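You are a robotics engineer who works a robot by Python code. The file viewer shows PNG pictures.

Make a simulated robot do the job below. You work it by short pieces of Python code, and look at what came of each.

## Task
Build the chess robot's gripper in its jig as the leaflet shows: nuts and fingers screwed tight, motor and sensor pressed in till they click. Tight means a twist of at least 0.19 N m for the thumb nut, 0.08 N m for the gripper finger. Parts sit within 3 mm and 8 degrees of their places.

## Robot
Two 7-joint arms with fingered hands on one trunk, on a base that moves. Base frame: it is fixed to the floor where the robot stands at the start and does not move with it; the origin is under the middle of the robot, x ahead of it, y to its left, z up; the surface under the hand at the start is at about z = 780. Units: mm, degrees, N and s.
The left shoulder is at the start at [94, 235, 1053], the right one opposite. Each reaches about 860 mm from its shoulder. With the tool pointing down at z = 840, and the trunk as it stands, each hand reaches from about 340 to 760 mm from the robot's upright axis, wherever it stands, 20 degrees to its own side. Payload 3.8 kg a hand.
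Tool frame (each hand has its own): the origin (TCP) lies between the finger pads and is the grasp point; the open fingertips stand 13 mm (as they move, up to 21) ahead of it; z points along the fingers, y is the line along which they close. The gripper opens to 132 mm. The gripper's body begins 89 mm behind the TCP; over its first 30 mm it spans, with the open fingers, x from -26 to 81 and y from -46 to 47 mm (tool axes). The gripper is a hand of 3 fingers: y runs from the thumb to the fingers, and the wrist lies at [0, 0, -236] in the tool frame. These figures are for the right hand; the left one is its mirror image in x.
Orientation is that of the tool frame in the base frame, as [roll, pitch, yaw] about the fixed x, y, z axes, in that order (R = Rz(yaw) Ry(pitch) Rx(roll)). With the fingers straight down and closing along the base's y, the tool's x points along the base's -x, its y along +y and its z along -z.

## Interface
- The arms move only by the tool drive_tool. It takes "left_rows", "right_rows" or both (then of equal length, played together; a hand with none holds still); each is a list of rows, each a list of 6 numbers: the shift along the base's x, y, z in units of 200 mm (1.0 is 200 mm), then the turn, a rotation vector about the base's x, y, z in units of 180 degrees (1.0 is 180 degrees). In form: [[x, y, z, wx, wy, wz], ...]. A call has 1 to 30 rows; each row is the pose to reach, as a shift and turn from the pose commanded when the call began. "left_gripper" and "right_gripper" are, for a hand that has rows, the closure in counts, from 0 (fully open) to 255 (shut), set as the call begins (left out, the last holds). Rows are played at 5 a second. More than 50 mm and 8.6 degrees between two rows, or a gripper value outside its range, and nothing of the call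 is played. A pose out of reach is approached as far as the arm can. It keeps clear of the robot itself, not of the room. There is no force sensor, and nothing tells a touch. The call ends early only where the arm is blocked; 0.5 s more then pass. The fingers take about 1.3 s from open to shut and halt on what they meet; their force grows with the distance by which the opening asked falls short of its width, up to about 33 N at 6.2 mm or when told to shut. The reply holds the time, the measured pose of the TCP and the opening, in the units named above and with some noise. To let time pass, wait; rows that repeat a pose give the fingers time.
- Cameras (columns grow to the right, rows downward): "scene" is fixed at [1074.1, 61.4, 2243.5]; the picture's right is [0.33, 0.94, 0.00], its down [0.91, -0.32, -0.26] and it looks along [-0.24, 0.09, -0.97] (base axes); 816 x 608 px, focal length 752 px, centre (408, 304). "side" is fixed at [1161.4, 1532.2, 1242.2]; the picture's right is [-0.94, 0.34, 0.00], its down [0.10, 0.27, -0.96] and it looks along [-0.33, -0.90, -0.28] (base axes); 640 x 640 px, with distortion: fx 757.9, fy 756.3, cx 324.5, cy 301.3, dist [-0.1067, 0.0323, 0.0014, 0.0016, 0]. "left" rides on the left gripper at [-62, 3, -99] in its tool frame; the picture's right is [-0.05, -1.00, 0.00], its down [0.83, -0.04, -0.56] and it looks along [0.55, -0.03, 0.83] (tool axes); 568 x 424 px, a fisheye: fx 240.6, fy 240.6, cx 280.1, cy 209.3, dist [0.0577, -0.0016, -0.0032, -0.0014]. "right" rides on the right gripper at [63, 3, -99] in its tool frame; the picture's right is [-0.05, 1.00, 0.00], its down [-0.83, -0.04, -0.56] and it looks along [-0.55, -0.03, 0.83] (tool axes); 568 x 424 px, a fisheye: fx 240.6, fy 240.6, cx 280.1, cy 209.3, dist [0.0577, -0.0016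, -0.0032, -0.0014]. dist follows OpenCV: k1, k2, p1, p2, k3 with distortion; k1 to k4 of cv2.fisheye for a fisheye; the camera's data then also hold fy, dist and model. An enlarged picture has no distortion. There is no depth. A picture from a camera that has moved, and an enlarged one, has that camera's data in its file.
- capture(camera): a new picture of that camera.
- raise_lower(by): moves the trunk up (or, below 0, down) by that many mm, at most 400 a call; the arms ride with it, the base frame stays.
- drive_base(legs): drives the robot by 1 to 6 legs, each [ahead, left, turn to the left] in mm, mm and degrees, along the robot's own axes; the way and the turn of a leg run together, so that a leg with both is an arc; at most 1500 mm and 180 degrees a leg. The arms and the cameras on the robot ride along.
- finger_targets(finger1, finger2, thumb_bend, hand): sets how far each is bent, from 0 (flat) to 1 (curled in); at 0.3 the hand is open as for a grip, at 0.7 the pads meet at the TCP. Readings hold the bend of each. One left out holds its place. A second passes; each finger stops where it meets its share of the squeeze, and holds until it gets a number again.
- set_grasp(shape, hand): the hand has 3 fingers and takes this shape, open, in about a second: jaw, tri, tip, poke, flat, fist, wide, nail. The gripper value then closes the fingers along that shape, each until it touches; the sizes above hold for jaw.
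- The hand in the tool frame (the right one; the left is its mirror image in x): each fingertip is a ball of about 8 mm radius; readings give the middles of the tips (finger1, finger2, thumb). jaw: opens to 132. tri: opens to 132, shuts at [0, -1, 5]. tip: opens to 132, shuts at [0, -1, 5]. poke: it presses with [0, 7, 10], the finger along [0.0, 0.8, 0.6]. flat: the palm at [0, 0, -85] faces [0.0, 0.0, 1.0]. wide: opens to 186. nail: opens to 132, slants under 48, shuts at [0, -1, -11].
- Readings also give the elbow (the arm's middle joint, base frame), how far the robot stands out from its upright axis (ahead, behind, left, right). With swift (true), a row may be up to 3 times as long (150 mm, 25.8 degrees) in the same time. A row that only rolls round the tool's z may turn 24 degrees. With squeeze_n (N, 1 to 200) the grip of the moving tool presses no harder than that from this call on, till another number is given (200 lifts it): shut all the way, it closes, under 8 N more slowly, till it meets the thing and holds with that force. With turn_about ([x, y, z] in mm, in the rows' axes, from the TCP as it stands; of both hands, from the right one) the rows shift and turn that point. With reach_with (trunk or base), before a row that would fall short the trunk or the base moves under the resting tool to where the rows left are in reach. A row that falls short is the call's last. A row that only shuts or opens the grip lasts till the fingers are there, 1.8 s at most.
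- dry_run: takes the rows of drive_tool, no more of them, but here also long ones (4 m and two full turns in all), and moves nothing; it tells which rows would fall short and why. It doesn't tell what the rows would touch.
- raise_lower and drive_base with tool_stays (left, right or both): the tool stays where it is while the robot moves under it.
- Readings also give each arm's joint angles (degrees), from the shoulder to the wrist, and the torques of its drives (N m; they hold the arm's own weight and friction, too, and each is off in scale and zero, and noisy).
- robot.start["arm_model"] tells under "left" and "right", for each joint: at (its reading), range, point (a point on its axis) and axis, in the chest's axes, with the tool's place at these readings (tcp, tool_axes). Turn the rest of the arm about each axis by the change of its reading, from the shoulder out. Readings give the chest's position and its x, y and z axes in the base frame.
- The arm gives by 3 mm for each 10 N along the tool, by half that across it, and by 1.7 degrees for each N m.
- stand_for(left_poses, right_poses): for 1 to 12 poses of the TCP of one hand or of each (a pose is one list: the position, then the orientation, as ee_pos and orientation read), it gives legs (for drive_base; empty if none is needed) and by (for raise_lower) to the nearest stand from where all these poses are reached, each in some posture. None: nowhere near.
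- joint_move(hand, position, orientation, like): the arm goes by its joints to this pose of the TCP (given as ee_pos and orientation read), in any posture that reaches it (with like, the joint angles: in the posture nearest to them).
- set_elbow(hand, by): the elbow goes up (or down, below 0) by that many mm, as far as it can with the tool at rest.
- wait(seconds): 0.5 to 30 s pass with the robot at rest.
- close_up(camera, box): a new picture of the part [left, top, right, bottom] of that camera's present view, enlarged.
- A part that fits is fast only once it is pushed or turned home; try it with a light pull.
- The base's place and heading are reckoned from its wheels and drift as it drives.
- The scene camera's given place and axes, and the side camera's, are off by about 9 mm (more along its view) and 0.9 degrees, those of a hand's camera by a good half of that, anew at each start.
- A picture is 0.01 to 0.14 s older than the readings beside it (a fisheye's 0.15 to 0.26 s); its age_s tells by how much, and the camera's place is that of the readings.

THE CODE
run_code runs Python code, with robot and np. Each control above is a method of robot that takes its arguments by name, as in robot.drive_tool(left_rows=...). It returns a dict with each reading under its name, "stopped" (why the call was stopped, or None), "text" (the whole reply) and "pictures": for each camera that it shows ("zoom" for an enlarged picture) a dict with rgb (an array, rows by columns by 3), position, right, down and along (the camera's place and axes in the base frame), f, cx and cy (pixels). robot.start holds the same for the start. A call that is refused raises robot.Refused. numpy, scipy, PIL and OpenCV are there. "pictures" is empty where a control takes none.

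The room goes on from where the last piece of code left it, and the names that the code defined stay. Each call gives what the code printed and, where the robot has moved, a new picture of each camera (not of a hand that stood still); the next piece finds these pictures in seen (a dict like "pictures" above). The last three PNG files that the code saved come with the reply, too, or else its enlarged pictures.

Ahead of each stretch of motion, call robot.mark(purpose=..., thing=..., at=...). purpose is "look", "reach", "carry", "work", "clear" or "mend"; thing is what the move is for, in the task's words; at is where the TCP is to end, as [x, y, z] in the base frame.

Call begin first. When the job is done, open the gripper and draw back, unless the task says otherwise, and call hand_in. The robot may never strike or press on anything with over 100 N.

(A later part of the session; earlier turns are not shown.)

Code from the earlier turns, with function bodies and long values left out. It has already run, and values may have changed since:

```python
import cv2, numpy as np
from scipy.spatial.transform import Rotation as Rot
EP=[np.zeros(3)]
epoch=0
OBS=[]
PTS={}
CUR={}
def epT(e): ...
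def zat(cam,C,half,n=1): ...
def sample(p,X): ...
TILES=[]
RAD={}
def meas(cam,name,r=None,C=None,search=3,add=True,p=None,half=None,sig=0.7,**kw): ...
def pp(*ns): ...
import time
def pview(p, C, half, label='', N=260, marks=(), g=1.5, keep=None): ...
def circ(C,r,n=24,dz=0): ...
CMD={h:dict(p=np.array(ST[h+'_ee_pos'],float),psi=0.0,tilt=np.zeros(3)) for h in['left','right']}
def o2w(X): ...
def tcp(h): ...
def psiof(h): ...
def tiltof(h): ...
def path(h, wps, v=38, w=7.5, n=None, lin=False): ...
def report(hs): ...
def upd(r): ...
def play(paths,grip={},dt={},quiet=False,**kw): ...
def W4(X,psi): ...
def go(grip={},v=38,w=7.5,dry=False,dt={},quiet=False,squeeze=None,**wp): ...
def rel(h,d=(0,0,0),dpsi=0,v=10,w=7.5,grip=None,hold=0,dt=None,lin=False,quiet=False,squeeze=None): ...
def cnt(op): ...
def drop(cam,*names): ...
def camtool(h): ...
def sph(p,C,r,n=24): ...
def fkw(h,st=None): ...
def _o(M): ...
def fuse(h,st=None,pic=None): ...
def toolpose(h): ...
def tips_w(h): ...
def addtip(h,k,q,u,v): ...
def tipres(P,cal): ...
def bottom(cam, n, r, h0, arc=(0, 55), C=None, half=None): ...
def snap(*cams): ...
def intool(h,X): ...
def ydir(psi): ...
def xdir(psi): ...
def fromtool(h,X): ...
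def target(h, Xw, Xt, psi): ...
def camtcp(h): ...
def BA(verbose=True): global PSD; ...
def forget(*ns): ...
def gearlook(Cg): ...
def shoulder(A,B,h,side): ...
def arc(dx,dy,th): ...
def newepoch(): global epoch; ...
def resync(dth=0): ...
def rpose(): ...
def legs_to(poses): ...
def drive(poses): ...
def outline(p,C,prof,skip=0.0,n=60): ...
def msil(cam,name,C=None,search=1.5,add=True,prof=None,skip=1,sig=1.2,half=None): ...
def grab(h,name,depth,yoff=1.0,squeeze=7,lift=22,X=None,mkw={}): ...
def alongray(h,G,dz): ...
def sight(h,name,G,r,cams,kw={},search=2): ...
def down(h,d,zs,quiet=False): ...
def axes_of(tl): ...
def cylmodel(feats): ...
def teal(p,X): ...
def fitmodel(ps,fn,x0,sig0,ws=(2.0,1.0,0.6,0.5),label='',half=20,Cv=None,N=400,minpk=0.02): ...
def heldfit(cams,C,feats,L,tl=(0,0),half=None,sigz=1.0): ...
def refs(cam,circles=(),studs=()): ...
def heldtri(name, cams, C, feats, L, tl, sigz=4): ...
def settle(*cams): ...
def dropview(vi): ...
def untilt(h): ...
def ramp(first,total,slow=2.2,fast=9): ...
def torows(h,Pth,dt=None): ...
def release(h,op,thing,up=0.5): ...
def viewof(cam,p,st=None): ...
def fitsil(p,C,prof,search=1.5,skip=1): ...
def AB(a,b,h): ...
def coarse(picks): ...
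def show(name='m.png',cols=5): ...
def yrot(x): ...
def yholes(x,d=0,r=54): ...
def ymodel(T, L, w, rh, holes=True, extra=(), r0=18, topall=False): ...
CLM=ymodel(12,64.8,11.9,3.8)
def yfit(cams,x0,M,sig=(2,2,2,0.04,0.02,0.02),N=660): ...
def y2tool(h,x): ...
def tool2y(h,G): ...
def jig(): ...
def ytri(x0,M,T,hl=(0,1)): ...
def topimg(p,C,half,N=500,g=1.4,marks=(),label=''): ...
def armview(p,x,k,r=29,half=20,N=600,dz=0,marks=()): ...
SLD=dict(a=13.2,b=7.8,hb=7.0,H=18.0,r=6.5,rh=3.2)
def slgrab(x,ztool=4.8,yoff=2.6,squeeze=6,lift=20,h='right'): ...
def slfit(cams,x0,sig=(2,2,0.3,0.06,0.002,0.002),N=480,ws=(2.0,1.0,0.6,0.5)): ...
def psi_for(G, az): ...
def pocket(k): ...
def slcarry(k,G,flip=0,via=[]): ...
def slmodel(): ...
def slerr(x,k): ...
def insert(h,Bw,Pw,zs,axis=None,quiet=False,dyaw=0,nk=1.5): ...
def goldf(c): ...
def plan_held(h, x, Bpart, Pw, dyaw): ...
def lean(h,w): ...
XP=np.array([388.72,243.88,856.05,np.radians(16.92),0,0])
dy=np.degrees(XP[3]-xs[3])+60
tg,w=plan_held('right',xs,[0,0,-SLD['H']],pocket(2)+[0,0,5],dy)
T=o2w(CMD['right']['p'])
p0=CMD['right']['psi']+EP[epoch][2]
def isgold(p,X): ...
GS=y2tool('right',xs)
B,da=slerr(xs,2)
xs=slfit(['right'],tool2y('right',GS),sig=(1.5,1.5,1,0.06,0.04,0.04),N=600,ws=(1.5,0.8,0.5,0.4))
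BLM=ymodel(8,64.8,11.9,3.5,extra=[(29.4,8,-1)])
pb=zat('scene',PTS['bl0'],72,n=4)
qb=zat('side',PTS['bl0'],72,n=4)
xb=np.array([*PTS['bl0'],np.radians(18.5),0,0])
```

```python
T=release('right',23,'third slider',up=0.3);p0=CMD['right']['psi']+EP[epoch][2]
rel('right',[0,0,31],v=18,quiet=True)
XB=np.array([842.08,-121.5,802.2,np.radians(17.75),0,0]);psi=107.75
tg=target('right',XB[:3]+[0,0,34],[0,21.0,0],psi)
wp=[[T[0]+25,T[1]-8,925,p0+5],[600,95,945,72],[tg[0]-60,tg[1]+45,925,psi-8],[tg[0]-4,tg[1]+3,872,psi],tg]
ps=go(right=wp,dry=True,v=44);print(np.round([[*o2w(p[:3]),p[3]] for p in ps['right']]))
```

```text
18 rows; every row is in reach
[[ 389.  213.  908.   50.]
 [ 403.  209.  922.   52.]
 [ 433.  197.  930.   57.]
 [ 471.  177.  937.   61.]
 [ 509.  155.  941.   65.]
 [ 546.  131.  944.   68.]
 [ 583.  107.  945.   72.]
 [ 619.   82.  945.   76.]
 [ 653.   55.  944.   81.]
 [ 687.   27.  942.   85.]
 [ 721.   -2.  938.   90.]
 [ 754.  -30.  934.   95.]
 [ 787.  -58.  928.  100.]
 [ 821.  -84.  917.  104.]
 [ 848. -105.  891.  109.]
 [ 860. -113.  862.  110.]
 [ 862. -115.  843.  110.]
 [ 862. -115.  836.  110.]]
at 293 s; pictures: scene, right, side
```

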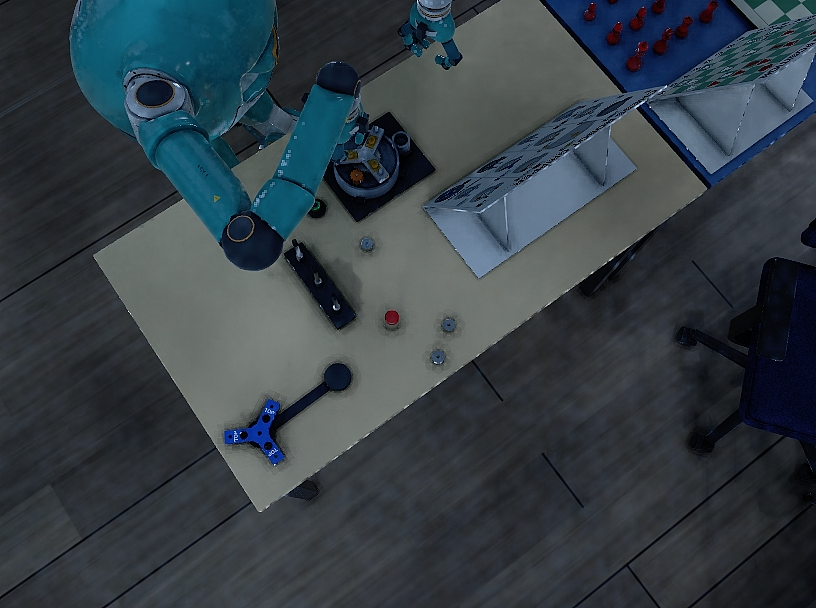

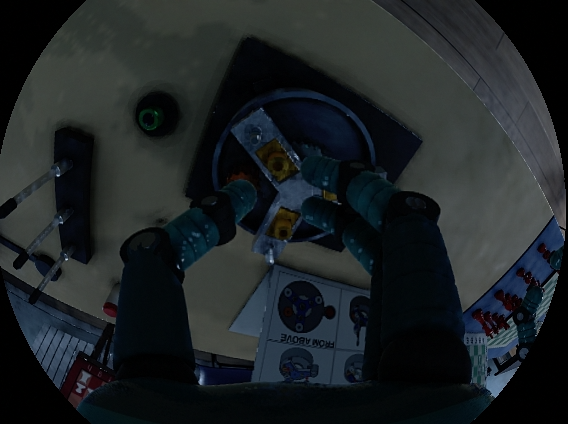

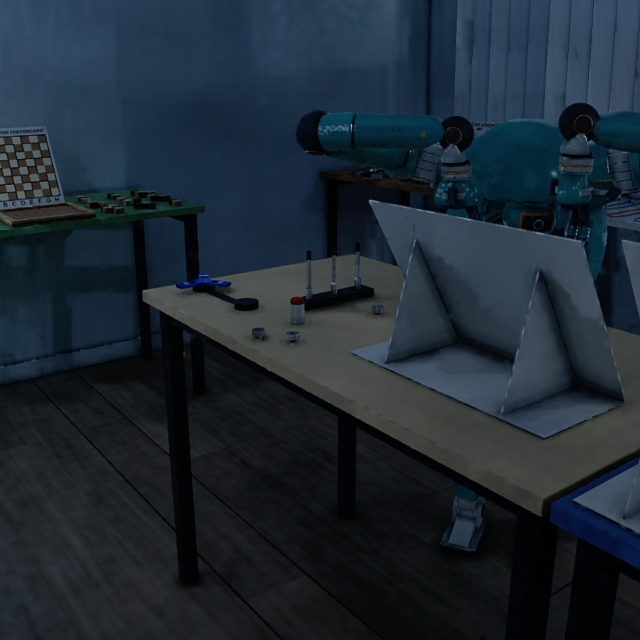

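```python
robot.mark(purpose='reach',thing='blue top plate',at=[tg[0],tg[1],802])
go(right=wp,v=44,dt=untilt('right'),grip={'right':cnt(104)})
settle('right','left','scene')
x=yfit(['right'],XB,BLM,sig=(2,2,2,0.03,1e-3,1e-3));print(intool('right',x[:3]))
RAD['sl2']=RAD['sl0'];PTS['sl2']=pocket(2)+[0,0,10]
refs('left',['cup'],['stA','stB','stC'])
for c in ['left','scene']: refs(c,['sl0','sl1','sl2'])
BA(False);JC,JA,_=jig()
for k in range(3):
    d=PTS[f'sl{k}']-JC;print(Rot.from_euler('z',-JA-120*k,degrees=True).apply(d))
TILES[1:]=[];pview(zat('left',XP[:3],55),XP[:3],50,'left',N=660)
show('a.png')
```

```text
right tcp [ 861.76 -114.54  835.5 ] psi 109.60 err [-0.34  0.55 -0.7 ] tilt [-0.03  0.09] open 103.3
   q [89.4, 107.1, -79.3, 65.1, 112.4, -78.7, -168.8] tq [6.01, 10.87, 5.01, -1.72, 0.04, 0.07, -0.12] tips [[12.8, 60.3, 5.9], [-11.6, 59.5, 5.0], [0.8, -60.9, 4.0]] elbow [589.4, -230.9, 1121.7]
['right'] [ 842.32 -122.15  802.64] [17.8   0.04  0.01] sd [0.02 0.02 0.05] [0.02 0.06 0.05]
[ 1.26 20.77 33.14]
[30.57  0.59 -9.93]
[30.42 -0.06 -9.95]
[30.21 -0.04 -9.97]
at 298 s; pictures: scene, right, side, a.png
```

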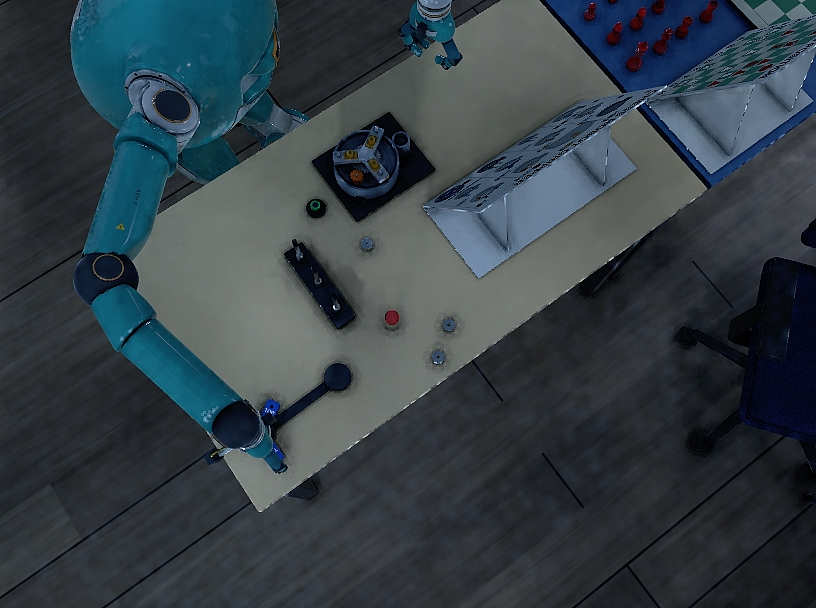

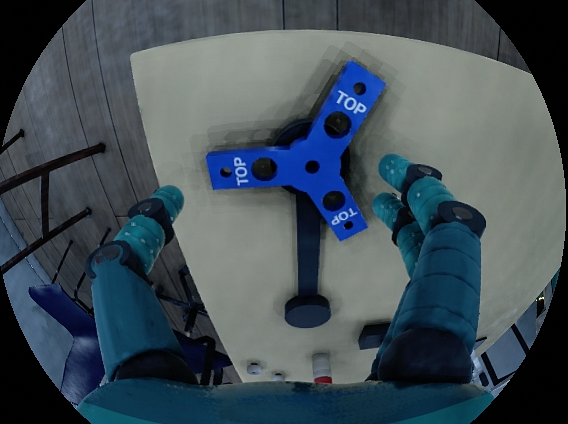

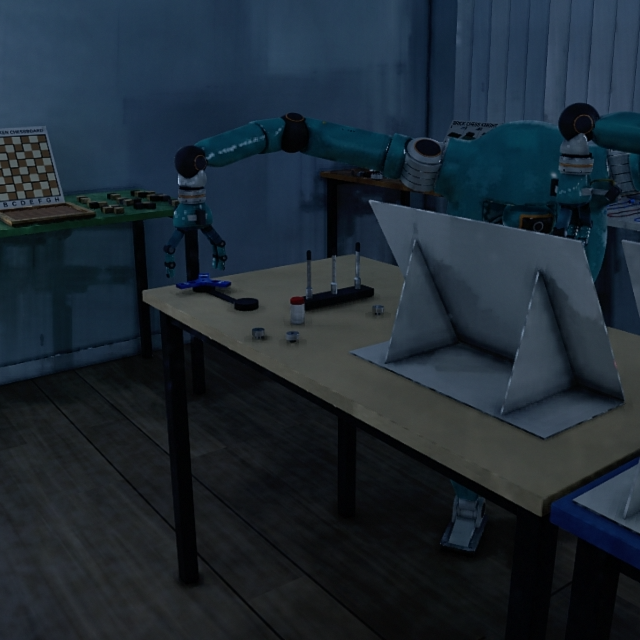

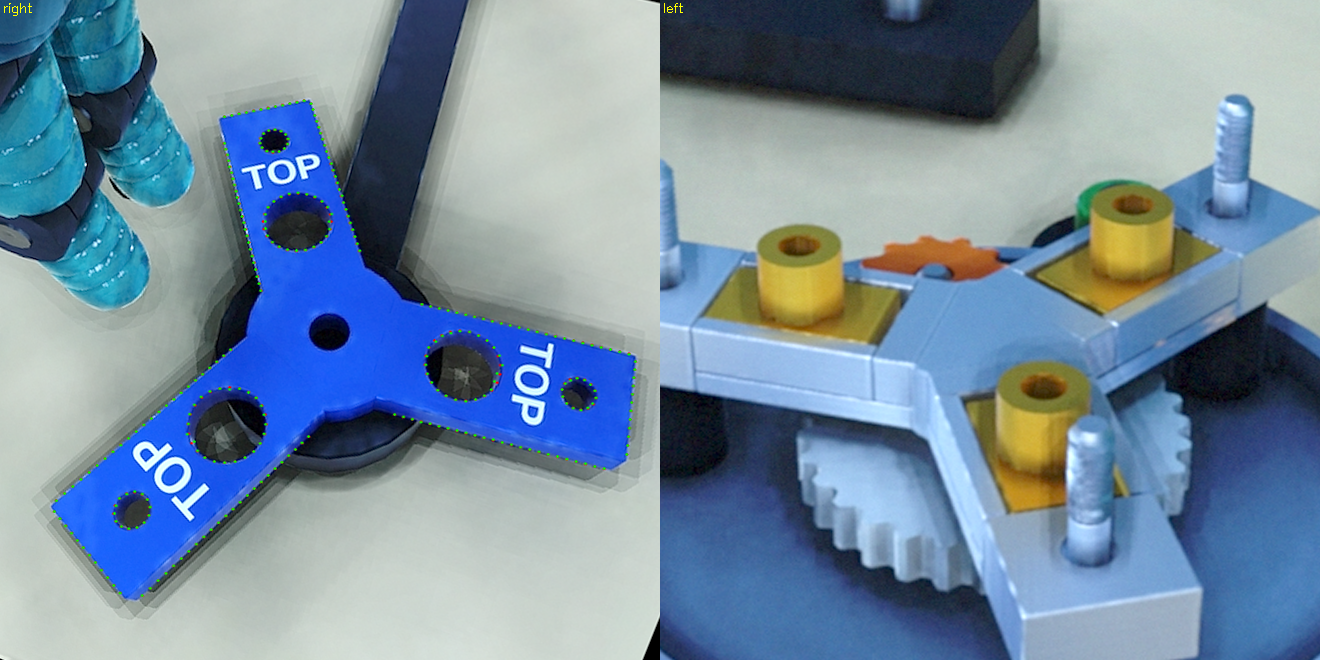

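```python
TILES.clear();Hs=[]
for k in range(3):
    C,r=meas('right','x',r=8,C=yholes(x,0,29.5)[k],search=1.2,add=False,pol=-1);C2,r2=meas('right','x',r=3.6,C=yholes(x)[k],search=1.0,add=False,pol=-1)
    Rk=Rot.from_euler('z',-x[3]-k*2*np.pi/3);print(Rk.apply(C-x[:3]),r,Rk.apply(C2-x[:3]),r2)
print(meas('right','x',r=4.5,C=x[:3],search=1.2,add=False,pol=-1))
show('a.png',7)
t,R=toolpose('right');ps_now=(np.degrees(np.arctan2(R[1,1],R[0,1]))-90)%360;dpsi=np.degrees(x[3])+90-ps_now;print(ps_now,dpsi)
d=x[:3]-Rot.from_euler('z',dpsi,degrees=True).apply(R@np.array([0,21.2,-0.3]))-t;print(d)
rel('right',d,dpsi=dpsi,v=11,quiet=True)
rel('right',[0,0,0],grip=255,squeeze=12,hold=1)
time.sleep(0.2);snap('right')
x1=yfit(['right'],x,BLM);GY=y2tool('right',x1);print(GY[0])
robot.mark(purpose='carry',thing='blue top plate',at=[409,250,864])
c=CMD['right']['p'].copy();play({'right':np.array([[*(c+[0,0,25*z]),CMD['right']['psi']] for z in [0.1,0.35,0.7,0.95,1]])})
time.sleep(0.3);snap('right','side');x2=yfit(['right'],tool2y('right',GY),BLM);GY=y2tool('right',x2);print(GY[0])
p=zat('side',x2[:3],100);pview(p,x2[:3],90,'side',N=660)
show('b.png')
```

```text
[29.46 -0.4  -0.02] 7.743101380517088 [53.97 -0.11 -0.04] 3.5397712780817363
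[29.38 -0.02  0.01] 8.007134139395209 [53.76 -0.04  0.02] 3.5077989000624528
[29.58 -0.03  0.01] 7.994703736377572 [53.97  0.25  0.01] 3.360523826564474
(array([ 842.29, -122.13,  802.64]), np.float64(4.4537536378503235))
107.64087563863788 0.16001362085856385
[  0.88  -0.94 -33.44]
right tcp [ 861.27 -116.15  802.7 ] psi 109.60 err [-1.65 -0.14 -0.06] tilt [0.06 0.13] open 80.0
   q [85.7, 105.7, -80.9, 65.0, 114.5, -73.6, -169.5] tq [5.92, 12.42, 4.88, -1.53, 0.01, 0.14, -0.1] tips [[11.4, 47.0, 5.2], [-12.1, 46.7, 5.2], [0.2, -51.8, 4.1]] elbow [594.5, -230.3, 1111.1]
['right'] [ 843.03 -121.96  802.19] [18.33 -0.01 -0.  ] sd [0.03 0.03 0.05] [0.04 0.09 0.1 ]
[-0.36 20.26  0.4 ]
right tcp [ 862.64 -117.    827.2 ] psi 109.60 err [-0.25 -0.94 -0.56] tilt [0.09 0.03] open 79.6
   q [87.4, 106.8, -78.8, 64.8, 113.1, -77.4, -169.4] tq [6.53, 11.36, 5.27, -1.81, -0.01, -0.24, -0.1] tips [[11.4, 47.0, 5.2], [-12.1, 46.7, 5.2], [0.2, -51.8, 4.1]] elbow [591.4, -231.1, 1115.2]
['right'] [ 843.13 -122.33  826.68] [18.17 -0.54 -0.39] sd [0.04 0.04 0.06] [0.05 0.11 0.13]
[-0.35 20.28  0.61]
at 303 s; pictures: scene, right, side, a.png, b.png
```

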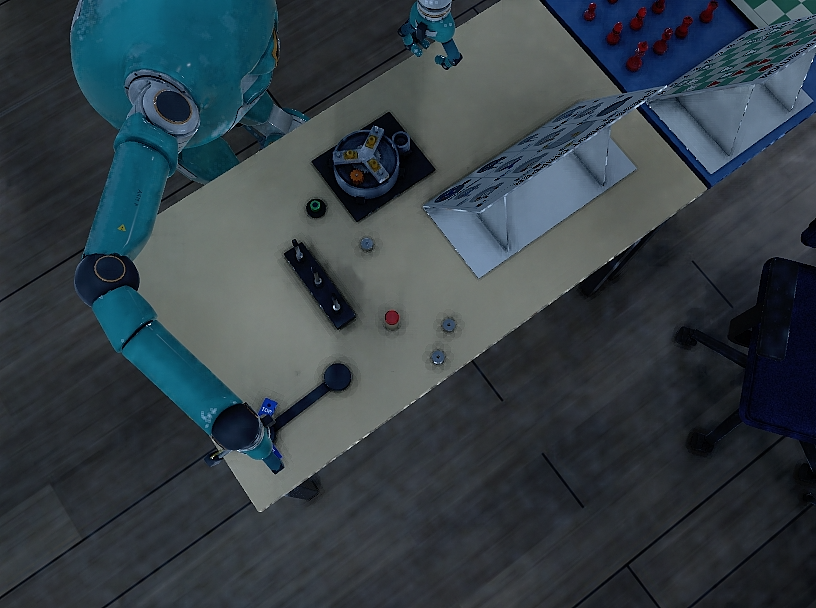

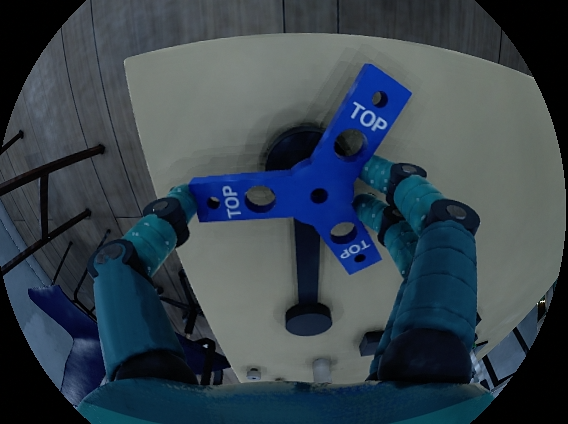

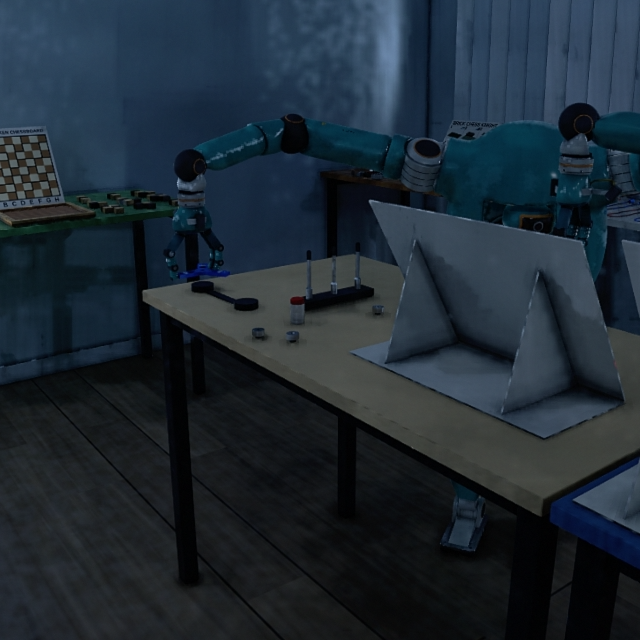

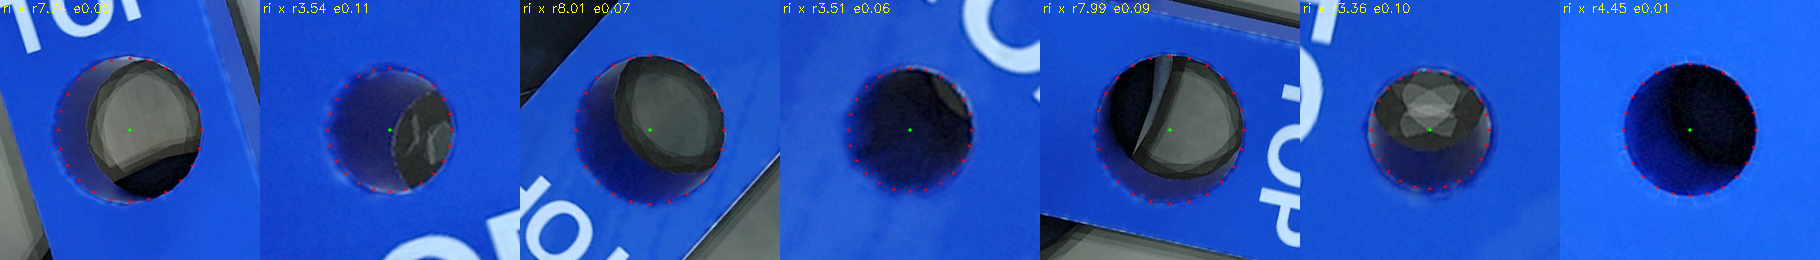

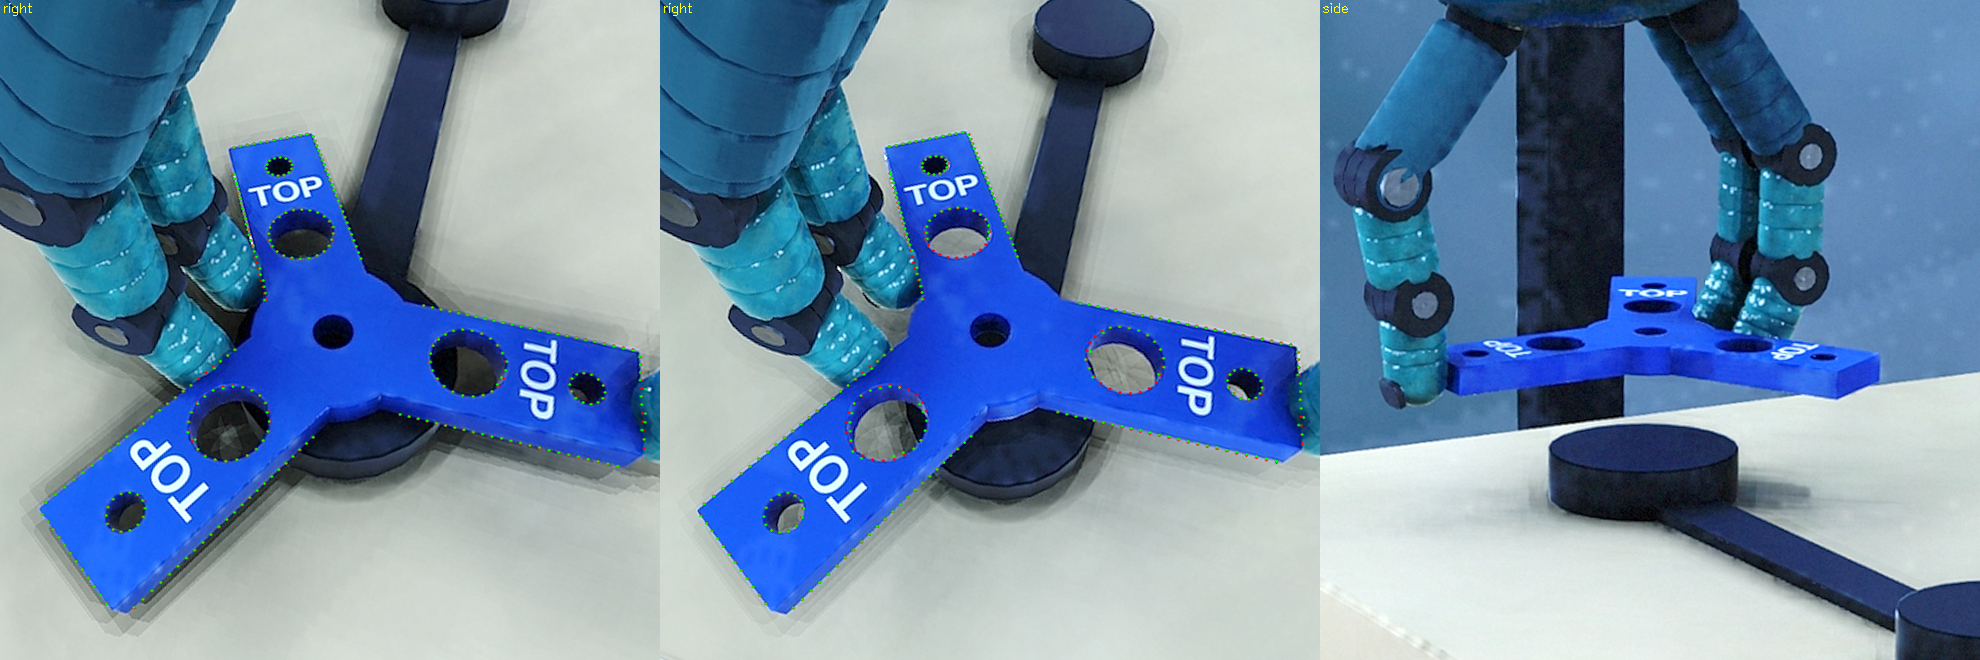

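```python
BLM=ymodel(8,64.8,11.9,3.55,extra=[(29.5,8.05,0)])
JC,JA,jr=jig()
tg,w=plan_held('right',x2,[0,0,-8],JC+[0.1,0.2,6.5],JA-np.degrees(x2[3]));print(tg,w)
T=o2w(CMD['right']['p']);psi=tg[3]
go(right=[[T[0]-8,T[1]+6,880,107.6],[T[0]-80,T[1]+60,936,107.3],[610,90,946,107],[tg[0]+60,tg[1]-45,936,psi],[tg[0]+4,tg[1]-3,912,psi],tg],v=40,dt=lean('right',w))
settle('left','right','scene')
refs('right',['pinseat','nutC'],[]);meas('right','cup',search=2,arc=(180,100))
refs('left',['cup','nutC'],[]);show('a.png',5)
x3=yfit(['right'],tool2y('right',GY),BLM);x3l=yfit(['left'],x3,BLM)
show('b.png',3)
```

```text
[np.float64(408.0370779535126), np.float64(249.20647600008886), np.float64(891.0445800506029), np.float64(106.11167086316267)] [-0.41  0.53  0.  ]
right tcp [406.01 249.26 891.5 ] psi 108.10 err [-2.03 -0.02  0.46] tilt [-0.35 -0.54] open 79.6
   q [116.1, 59.8, -66.3, 120.0, 101.6, -95.0, -58.7] tq [13.71, 3.94, 5.75, -0.53, -0.02, 0.11, -0.06] tips [[11.4, 47.0, 5.2], [-12.1, 46.7, 5.2], [0.2, -51.8, 4.1]] elbow [594.6, 28.9, 1093.0]
['right'] [387.48 243.7  890.45] [16.85  0.1   0.34] sd [0.04 0.03 0.05] [0.05 0.09 0.1 ]
['left'] [386.72 242.82 890.42] [16.63  0.05  0.03] sd [0.17 0.24 0.16] [0.06 0.06 0.05]
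at 308 s; pictures: scene, right, side, a.png, b.png
```

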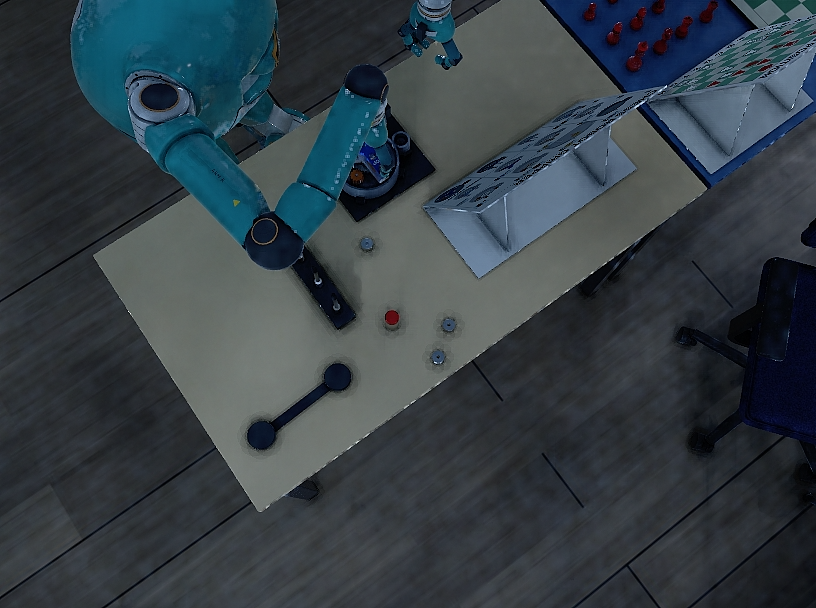

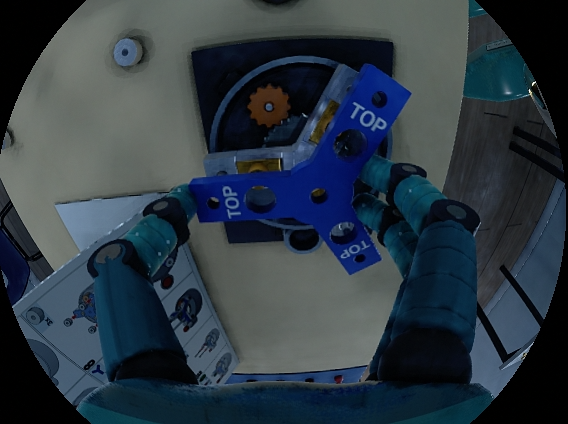

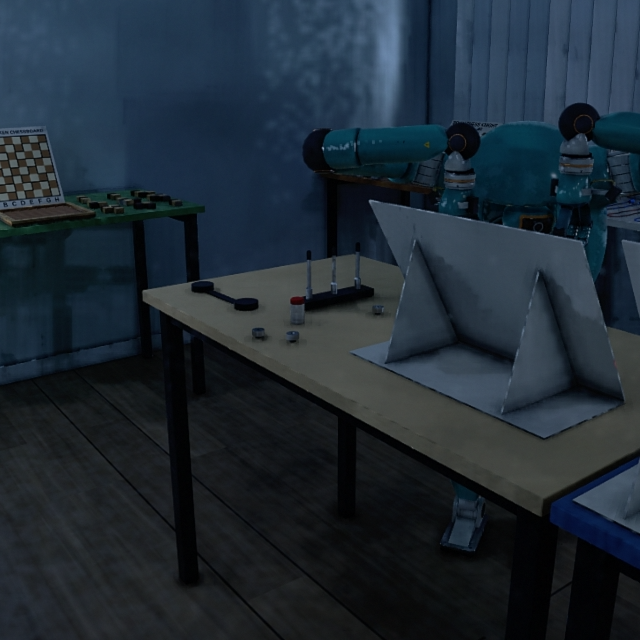

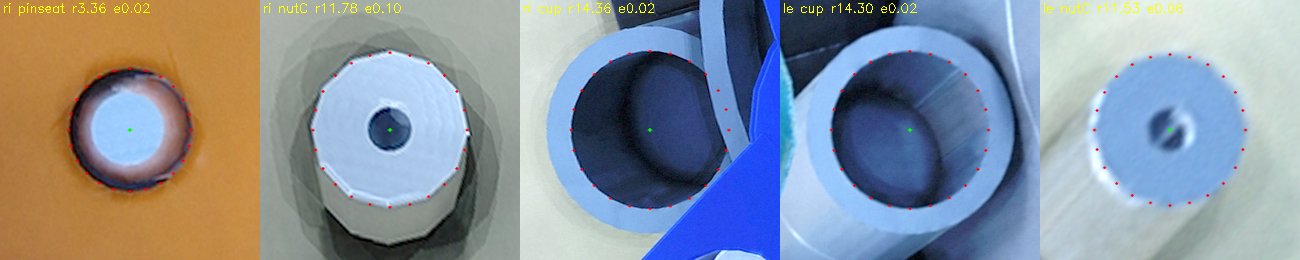

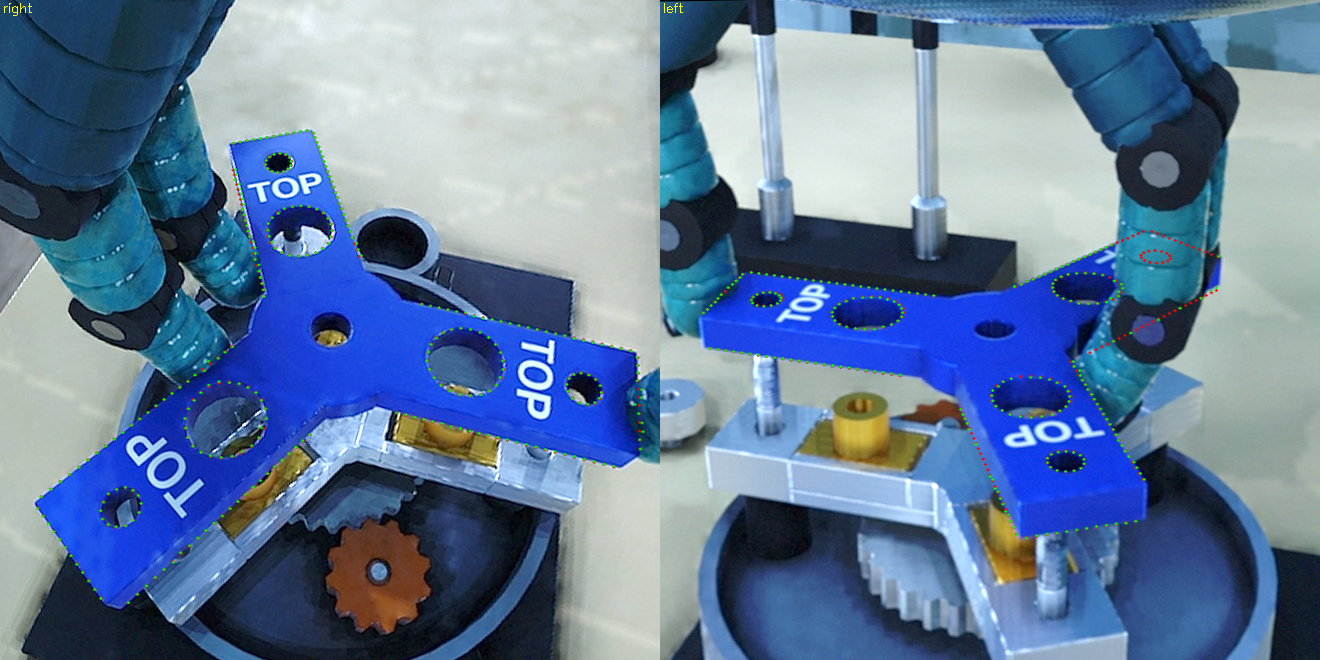

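```python
refs('left',['sl0']);BA(False);TILES.clear()
x4=ytri(x3,BLM,8);TILES.clear()
```

```text
['right'] [386.7  243.37 891.08] [16.86  0.18  0.38] sd [0.04 0.03 0.05] [0.04 0.09 0.1 ]
['left'] [387.17 242.52 890.22] [16.75 -0.02  0.1 ] sd [0.17 0.24 0.17] [0.06 0.06 0.05]
['right', 'left'] [386.55 243.38 890.81] [16.74  0.05  0.05] sd [0.02 0.02 0.02] [0.02 0.03 0.03]
tri [[-1.84 -0.13 14.72]
 [-2.02 -0.68 14.74]]
bottom - stud [[-1.91 -0.19  6.62]
 [-2.04 -0.71  6.7 ]
 [-1.4  -0.44  6.81]]
at 308 s; pictures: 1474_zoom.png, 1475_zoom.png, 1476_zoom.png
```

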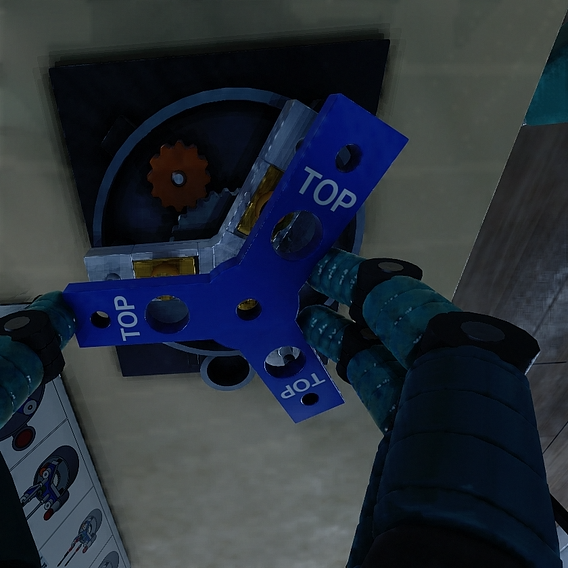

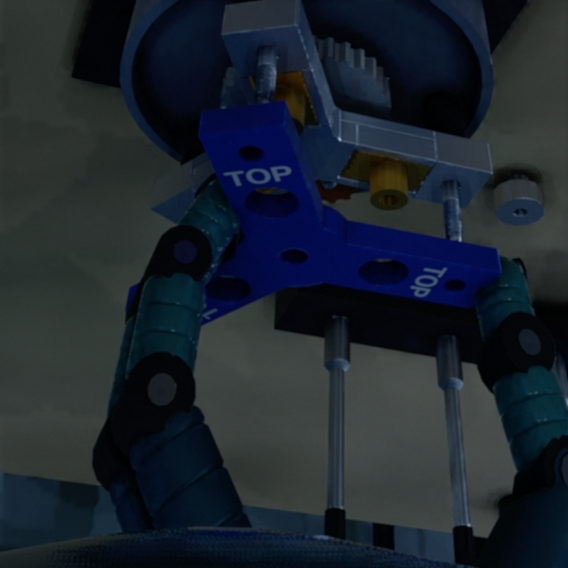

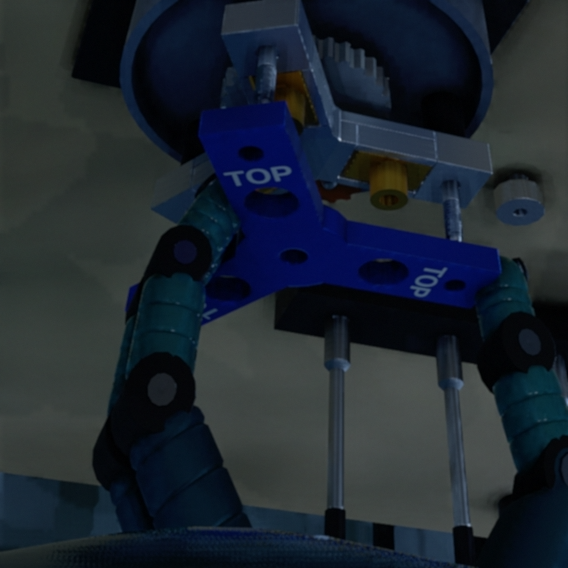

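```python
JC,JA,jr=jig();GY=y2tool('right',x4);Bw=yholes(x4,8).mean(0)
insert('right',Bw,JC+[0.1,0.15,0],[0.4,1.2,3,5,7,9,11.3,13.5,14.8],dyaw=JA-np.degrees(x4[3])+0.1)
settle('left','right')
refs('right',['pinseat','nutC'],[]);meas('right','cup',search=2,arc=(180,100));refs('left',['cup','nutC'],[]);BA(False);show('a.png',5)
x5=yfit(['right'],tool2y('right',GY),BLM);print(y2tool('right',x5)[0],GY[0]);TILES.clear()
x5=yfit(['right','left'],x5,BLM)
print(yholes(x5,8,29.5)-np.array([PTS[f'sl{k}'] for k in range(3)]));print(yholes(x5)-np.array([PTS[n] for n in ['stC','stB','stA']]))
show('b.png',3)
```

```text
right tcp [409.55 248.84 881.8 ] psi 108.10 err [-0.32 -0.89  5.56] tilt [-0.51 -0.38] open 79.1
   q [114.7, 60.0, -66.6, 120.0, 100.0, -94.2, -59.5] tq [9.19, 3.82, 2.07, -0.53, -0.1, -0.02, -0.07] tips [[11.4, 47.0, 5.2], [-12.1, 46.7, 5.2], [0.2, -51.8, 4.1]] elbow [595.2, 28.5, 1091.0]
['right'] [389.79 244.52 883.66] [16.93 -0.43  0.08] sd [0.04 0.04 0.07] [0.04 0.09 0.1 ]
[-0.56 20.54 -2.03] [-0.58 20.31  0.82]
['right', 'left'] [389.79 244.43 883.78] [16.86 -0.56 -0.1 ] sd [0.02 0.02 0.02] [0.02 0.03 0.03]
[[ 0.61 -0.02  9.92]
 [ 2.   -0.24  9.47]
 [ 1.99  1.24  9.54]]
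[[1.3  0.99 8.18]
 [1.13 0.26 7.35]
 [1.97 0.59 7.51]]
at 310 s; pictures: scene, right, side, a.png, b.png
```

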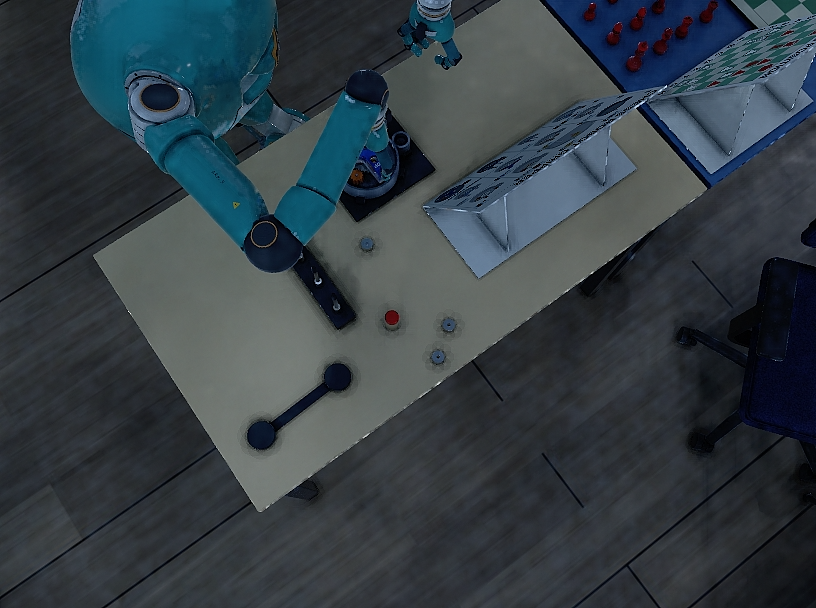

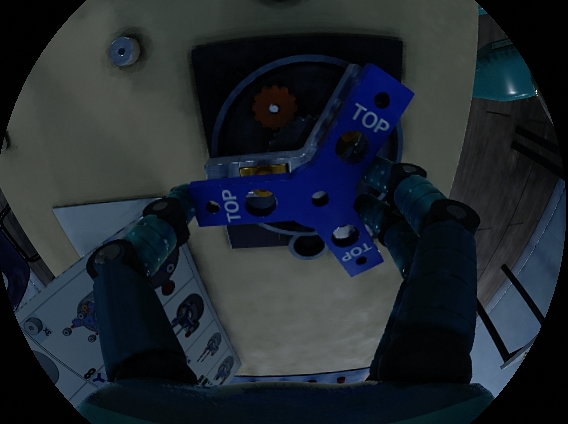

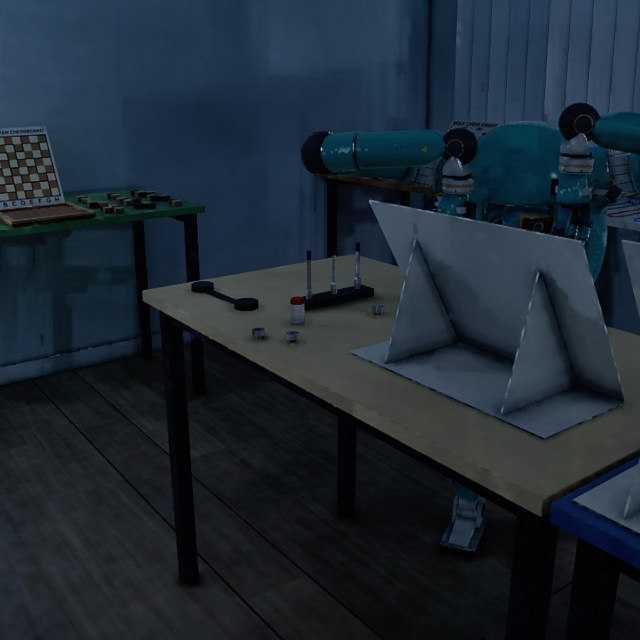

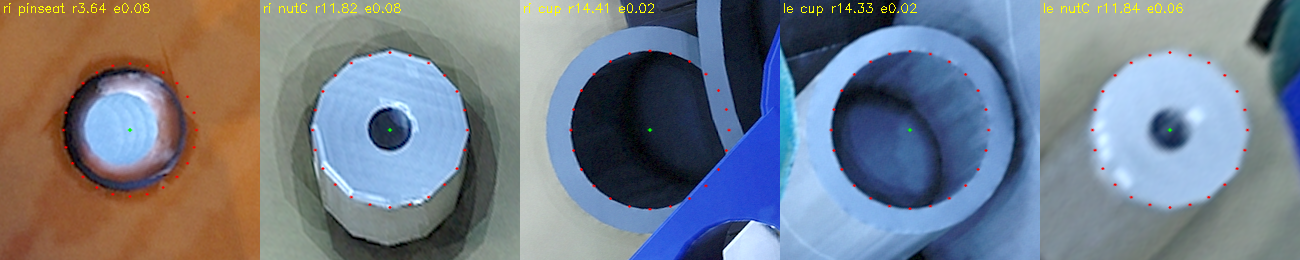

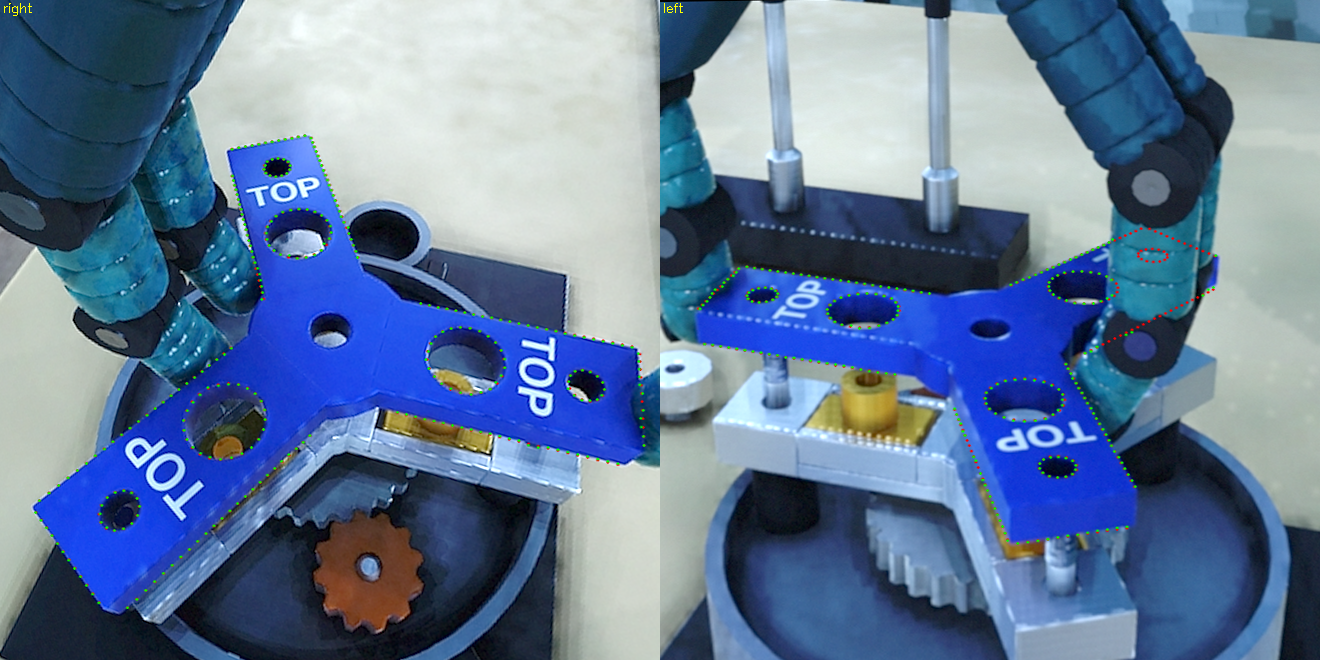

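```python
robot.mark(purpose='mend',thing='blue top plate',at=[408.5,248.7,884])
GY=y2tool('right',x5)
Re,_=epT(EP[epoch]);c=CMD['right']['p'].copy();d=Re.T@np.array([-1.35,-0.45,0]);ps_=CMD['right']['psi']
play({'right':np.array([[*(c+d*k+[0,0,z]),ps_-0.25*k] for k,z in [(0,3),(0,6.5),(0.6,8),(1,8),(1,7.5)]])})
settle('left','right')
def tieviews():
    refs('right',['nutC'],[]);meas('right','pinseat',search=1.2);meas('right','cup',search=2,arc=(180,100));refs('left',['cup','nutC'],[]);BA(False)
def platecheck(G):
    x5=yfit(['right'],tool2y('right',G),BLM);print(y2tool('right',x5)[0],G[0]);TILES.pop()
    x5=yfit(['right','left'],x5,BLM)
    print('bosses',np.round(yholes(x5,8,29.5)-np.array([PTS[f'sl{k}'] for k in range(3)]),2).tolist());print('studs',np.round(yholes(x5,8)-np.array([PTS[n] for n in ['stC','stB','stA']]),2).tolist());return x5
tieviews();show('a.png',5);x5=platecheck(GY);show('b.png')
```

```text
right tcp [409.68 247.33 884.6 ] psi 107.60 err [ 1.22 -1.89  0.86] tilt [-0.42 -0.34] open 79.1
   q [115.0, 60.0, -66.4, 120.1, 100.4, -94.5, -58.7] tq [14.24, 3.69, 5.73, -0.4, 0.08, -0.04, -0.1] tips [[11.4, 47.0, 5.2], [-12.1, 46.7, 5.2], [0.2, -51.8, 4.1]] elbow [597.9, 29.9, 1093.9]
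['right'] [388.95 244.68 885.63] [16.44 -0.43  0.49] sd [0.04 0.03 0.06] [0.05 0.09 0.1 ]
[-0.6  20.42 -0.87] [-0.46 20.57 -2.15]
['right', 'left'] [388.93 244.63 885.62] [16.32 -0.6   0.23] sd [0.02 0.02 0.02] [0.02 0.03 0.03]
bosses [[-0.18, -0.13, 11.77], [1.32, 0.12, 11.22], [0.85, 1.47, 11.58]]
studs [[0.66, 0.67, 2.0], [0.69, 0.8, 0.99], [0.69, 0.89, 1.68]]
at 312 s; pictures: scene, right, side, a.png, b.png
```

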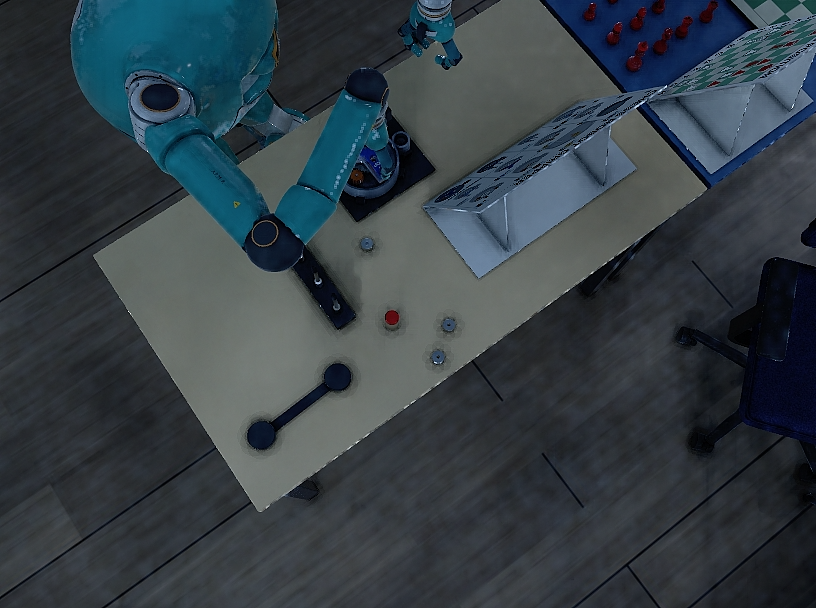

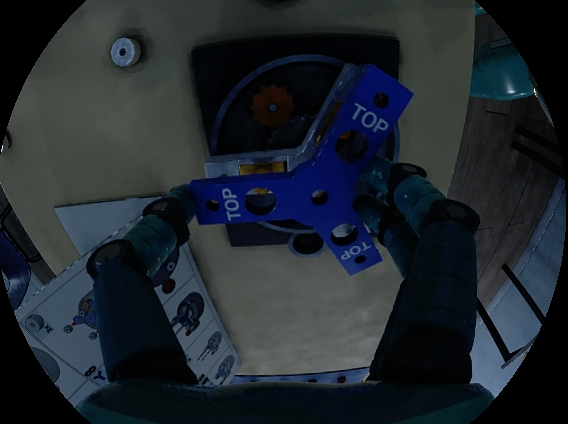

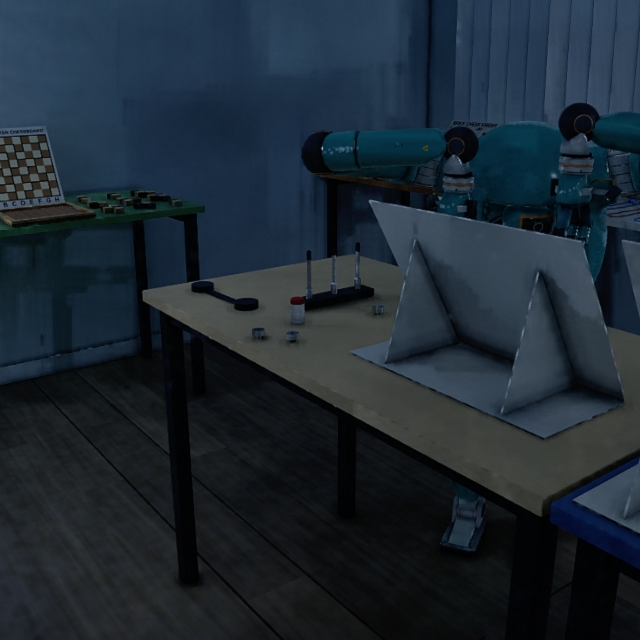

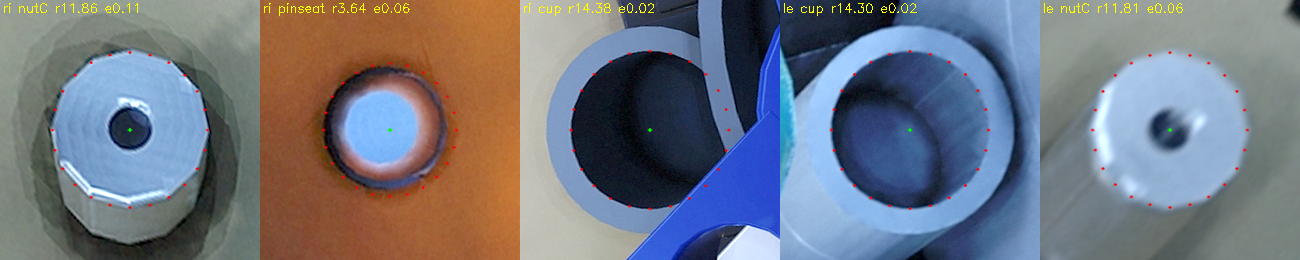

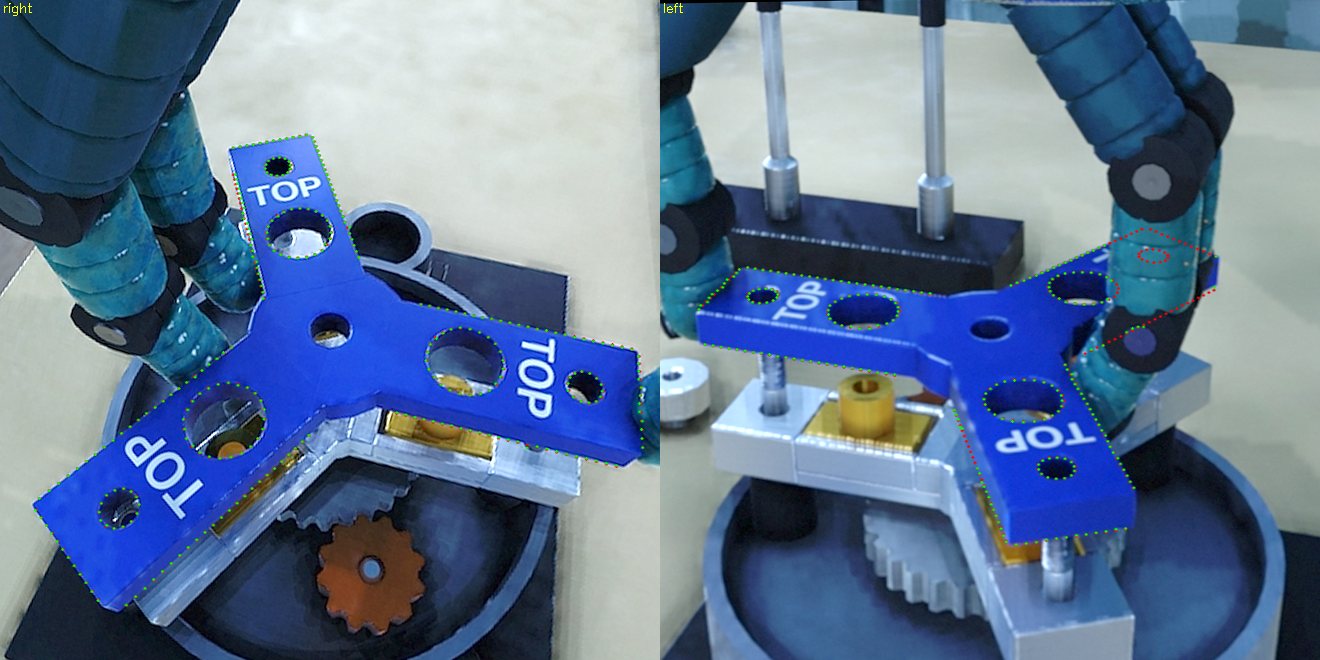

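```python
RAD['pinseat']=(3.37,{'pol':-1,'fixr':True,'w':0.3})
OBS[:]=[o for o in OBS if not(o['name']=='pinseat' and o['vi']>=viewof('right',CUR['right'])-3)]
meas('right','pinseat',search=0.8);BA(False);x5=platecheck(y2tool('right',x5));TILES[1:]=[]
for k,n in [(2,'stA'),(0,'stC')]:
    H=yholes(x5)[k];pview(zat('right',H,8,n=4),H,7,n,N=500,marks=[circ(H,3.6),circ(yholes(x5,8)[k],3.6),circ(PTS[n],2)],g=2.2)
show('a.png')
```

```text
['right'] [388.97 244.39 885.79] [16.44 -0.41  0.61] sd [0.04 0.04 0.06] [0.05 0.09 0.1 ]
[-0.59 20.38 -0.84] [-0.84 20.35 -0.66]
['right', 'left'] [388.86 244.49 885.59] [16.3  -0.53  0.27] sd [0.02 0.02 0.02] [0.02 0.03 0.04]
bosses [[-0.25, -0.29, 11.67], [1.25, -0.02, 11.18], [0.76, 1.32, 11.55]]
studs [[0.59, 0.5, 1.88], [0.63, 0.67, 0.96], [0.58, 0.74, 1.67]]
at 312 s; pictures: a.png
```

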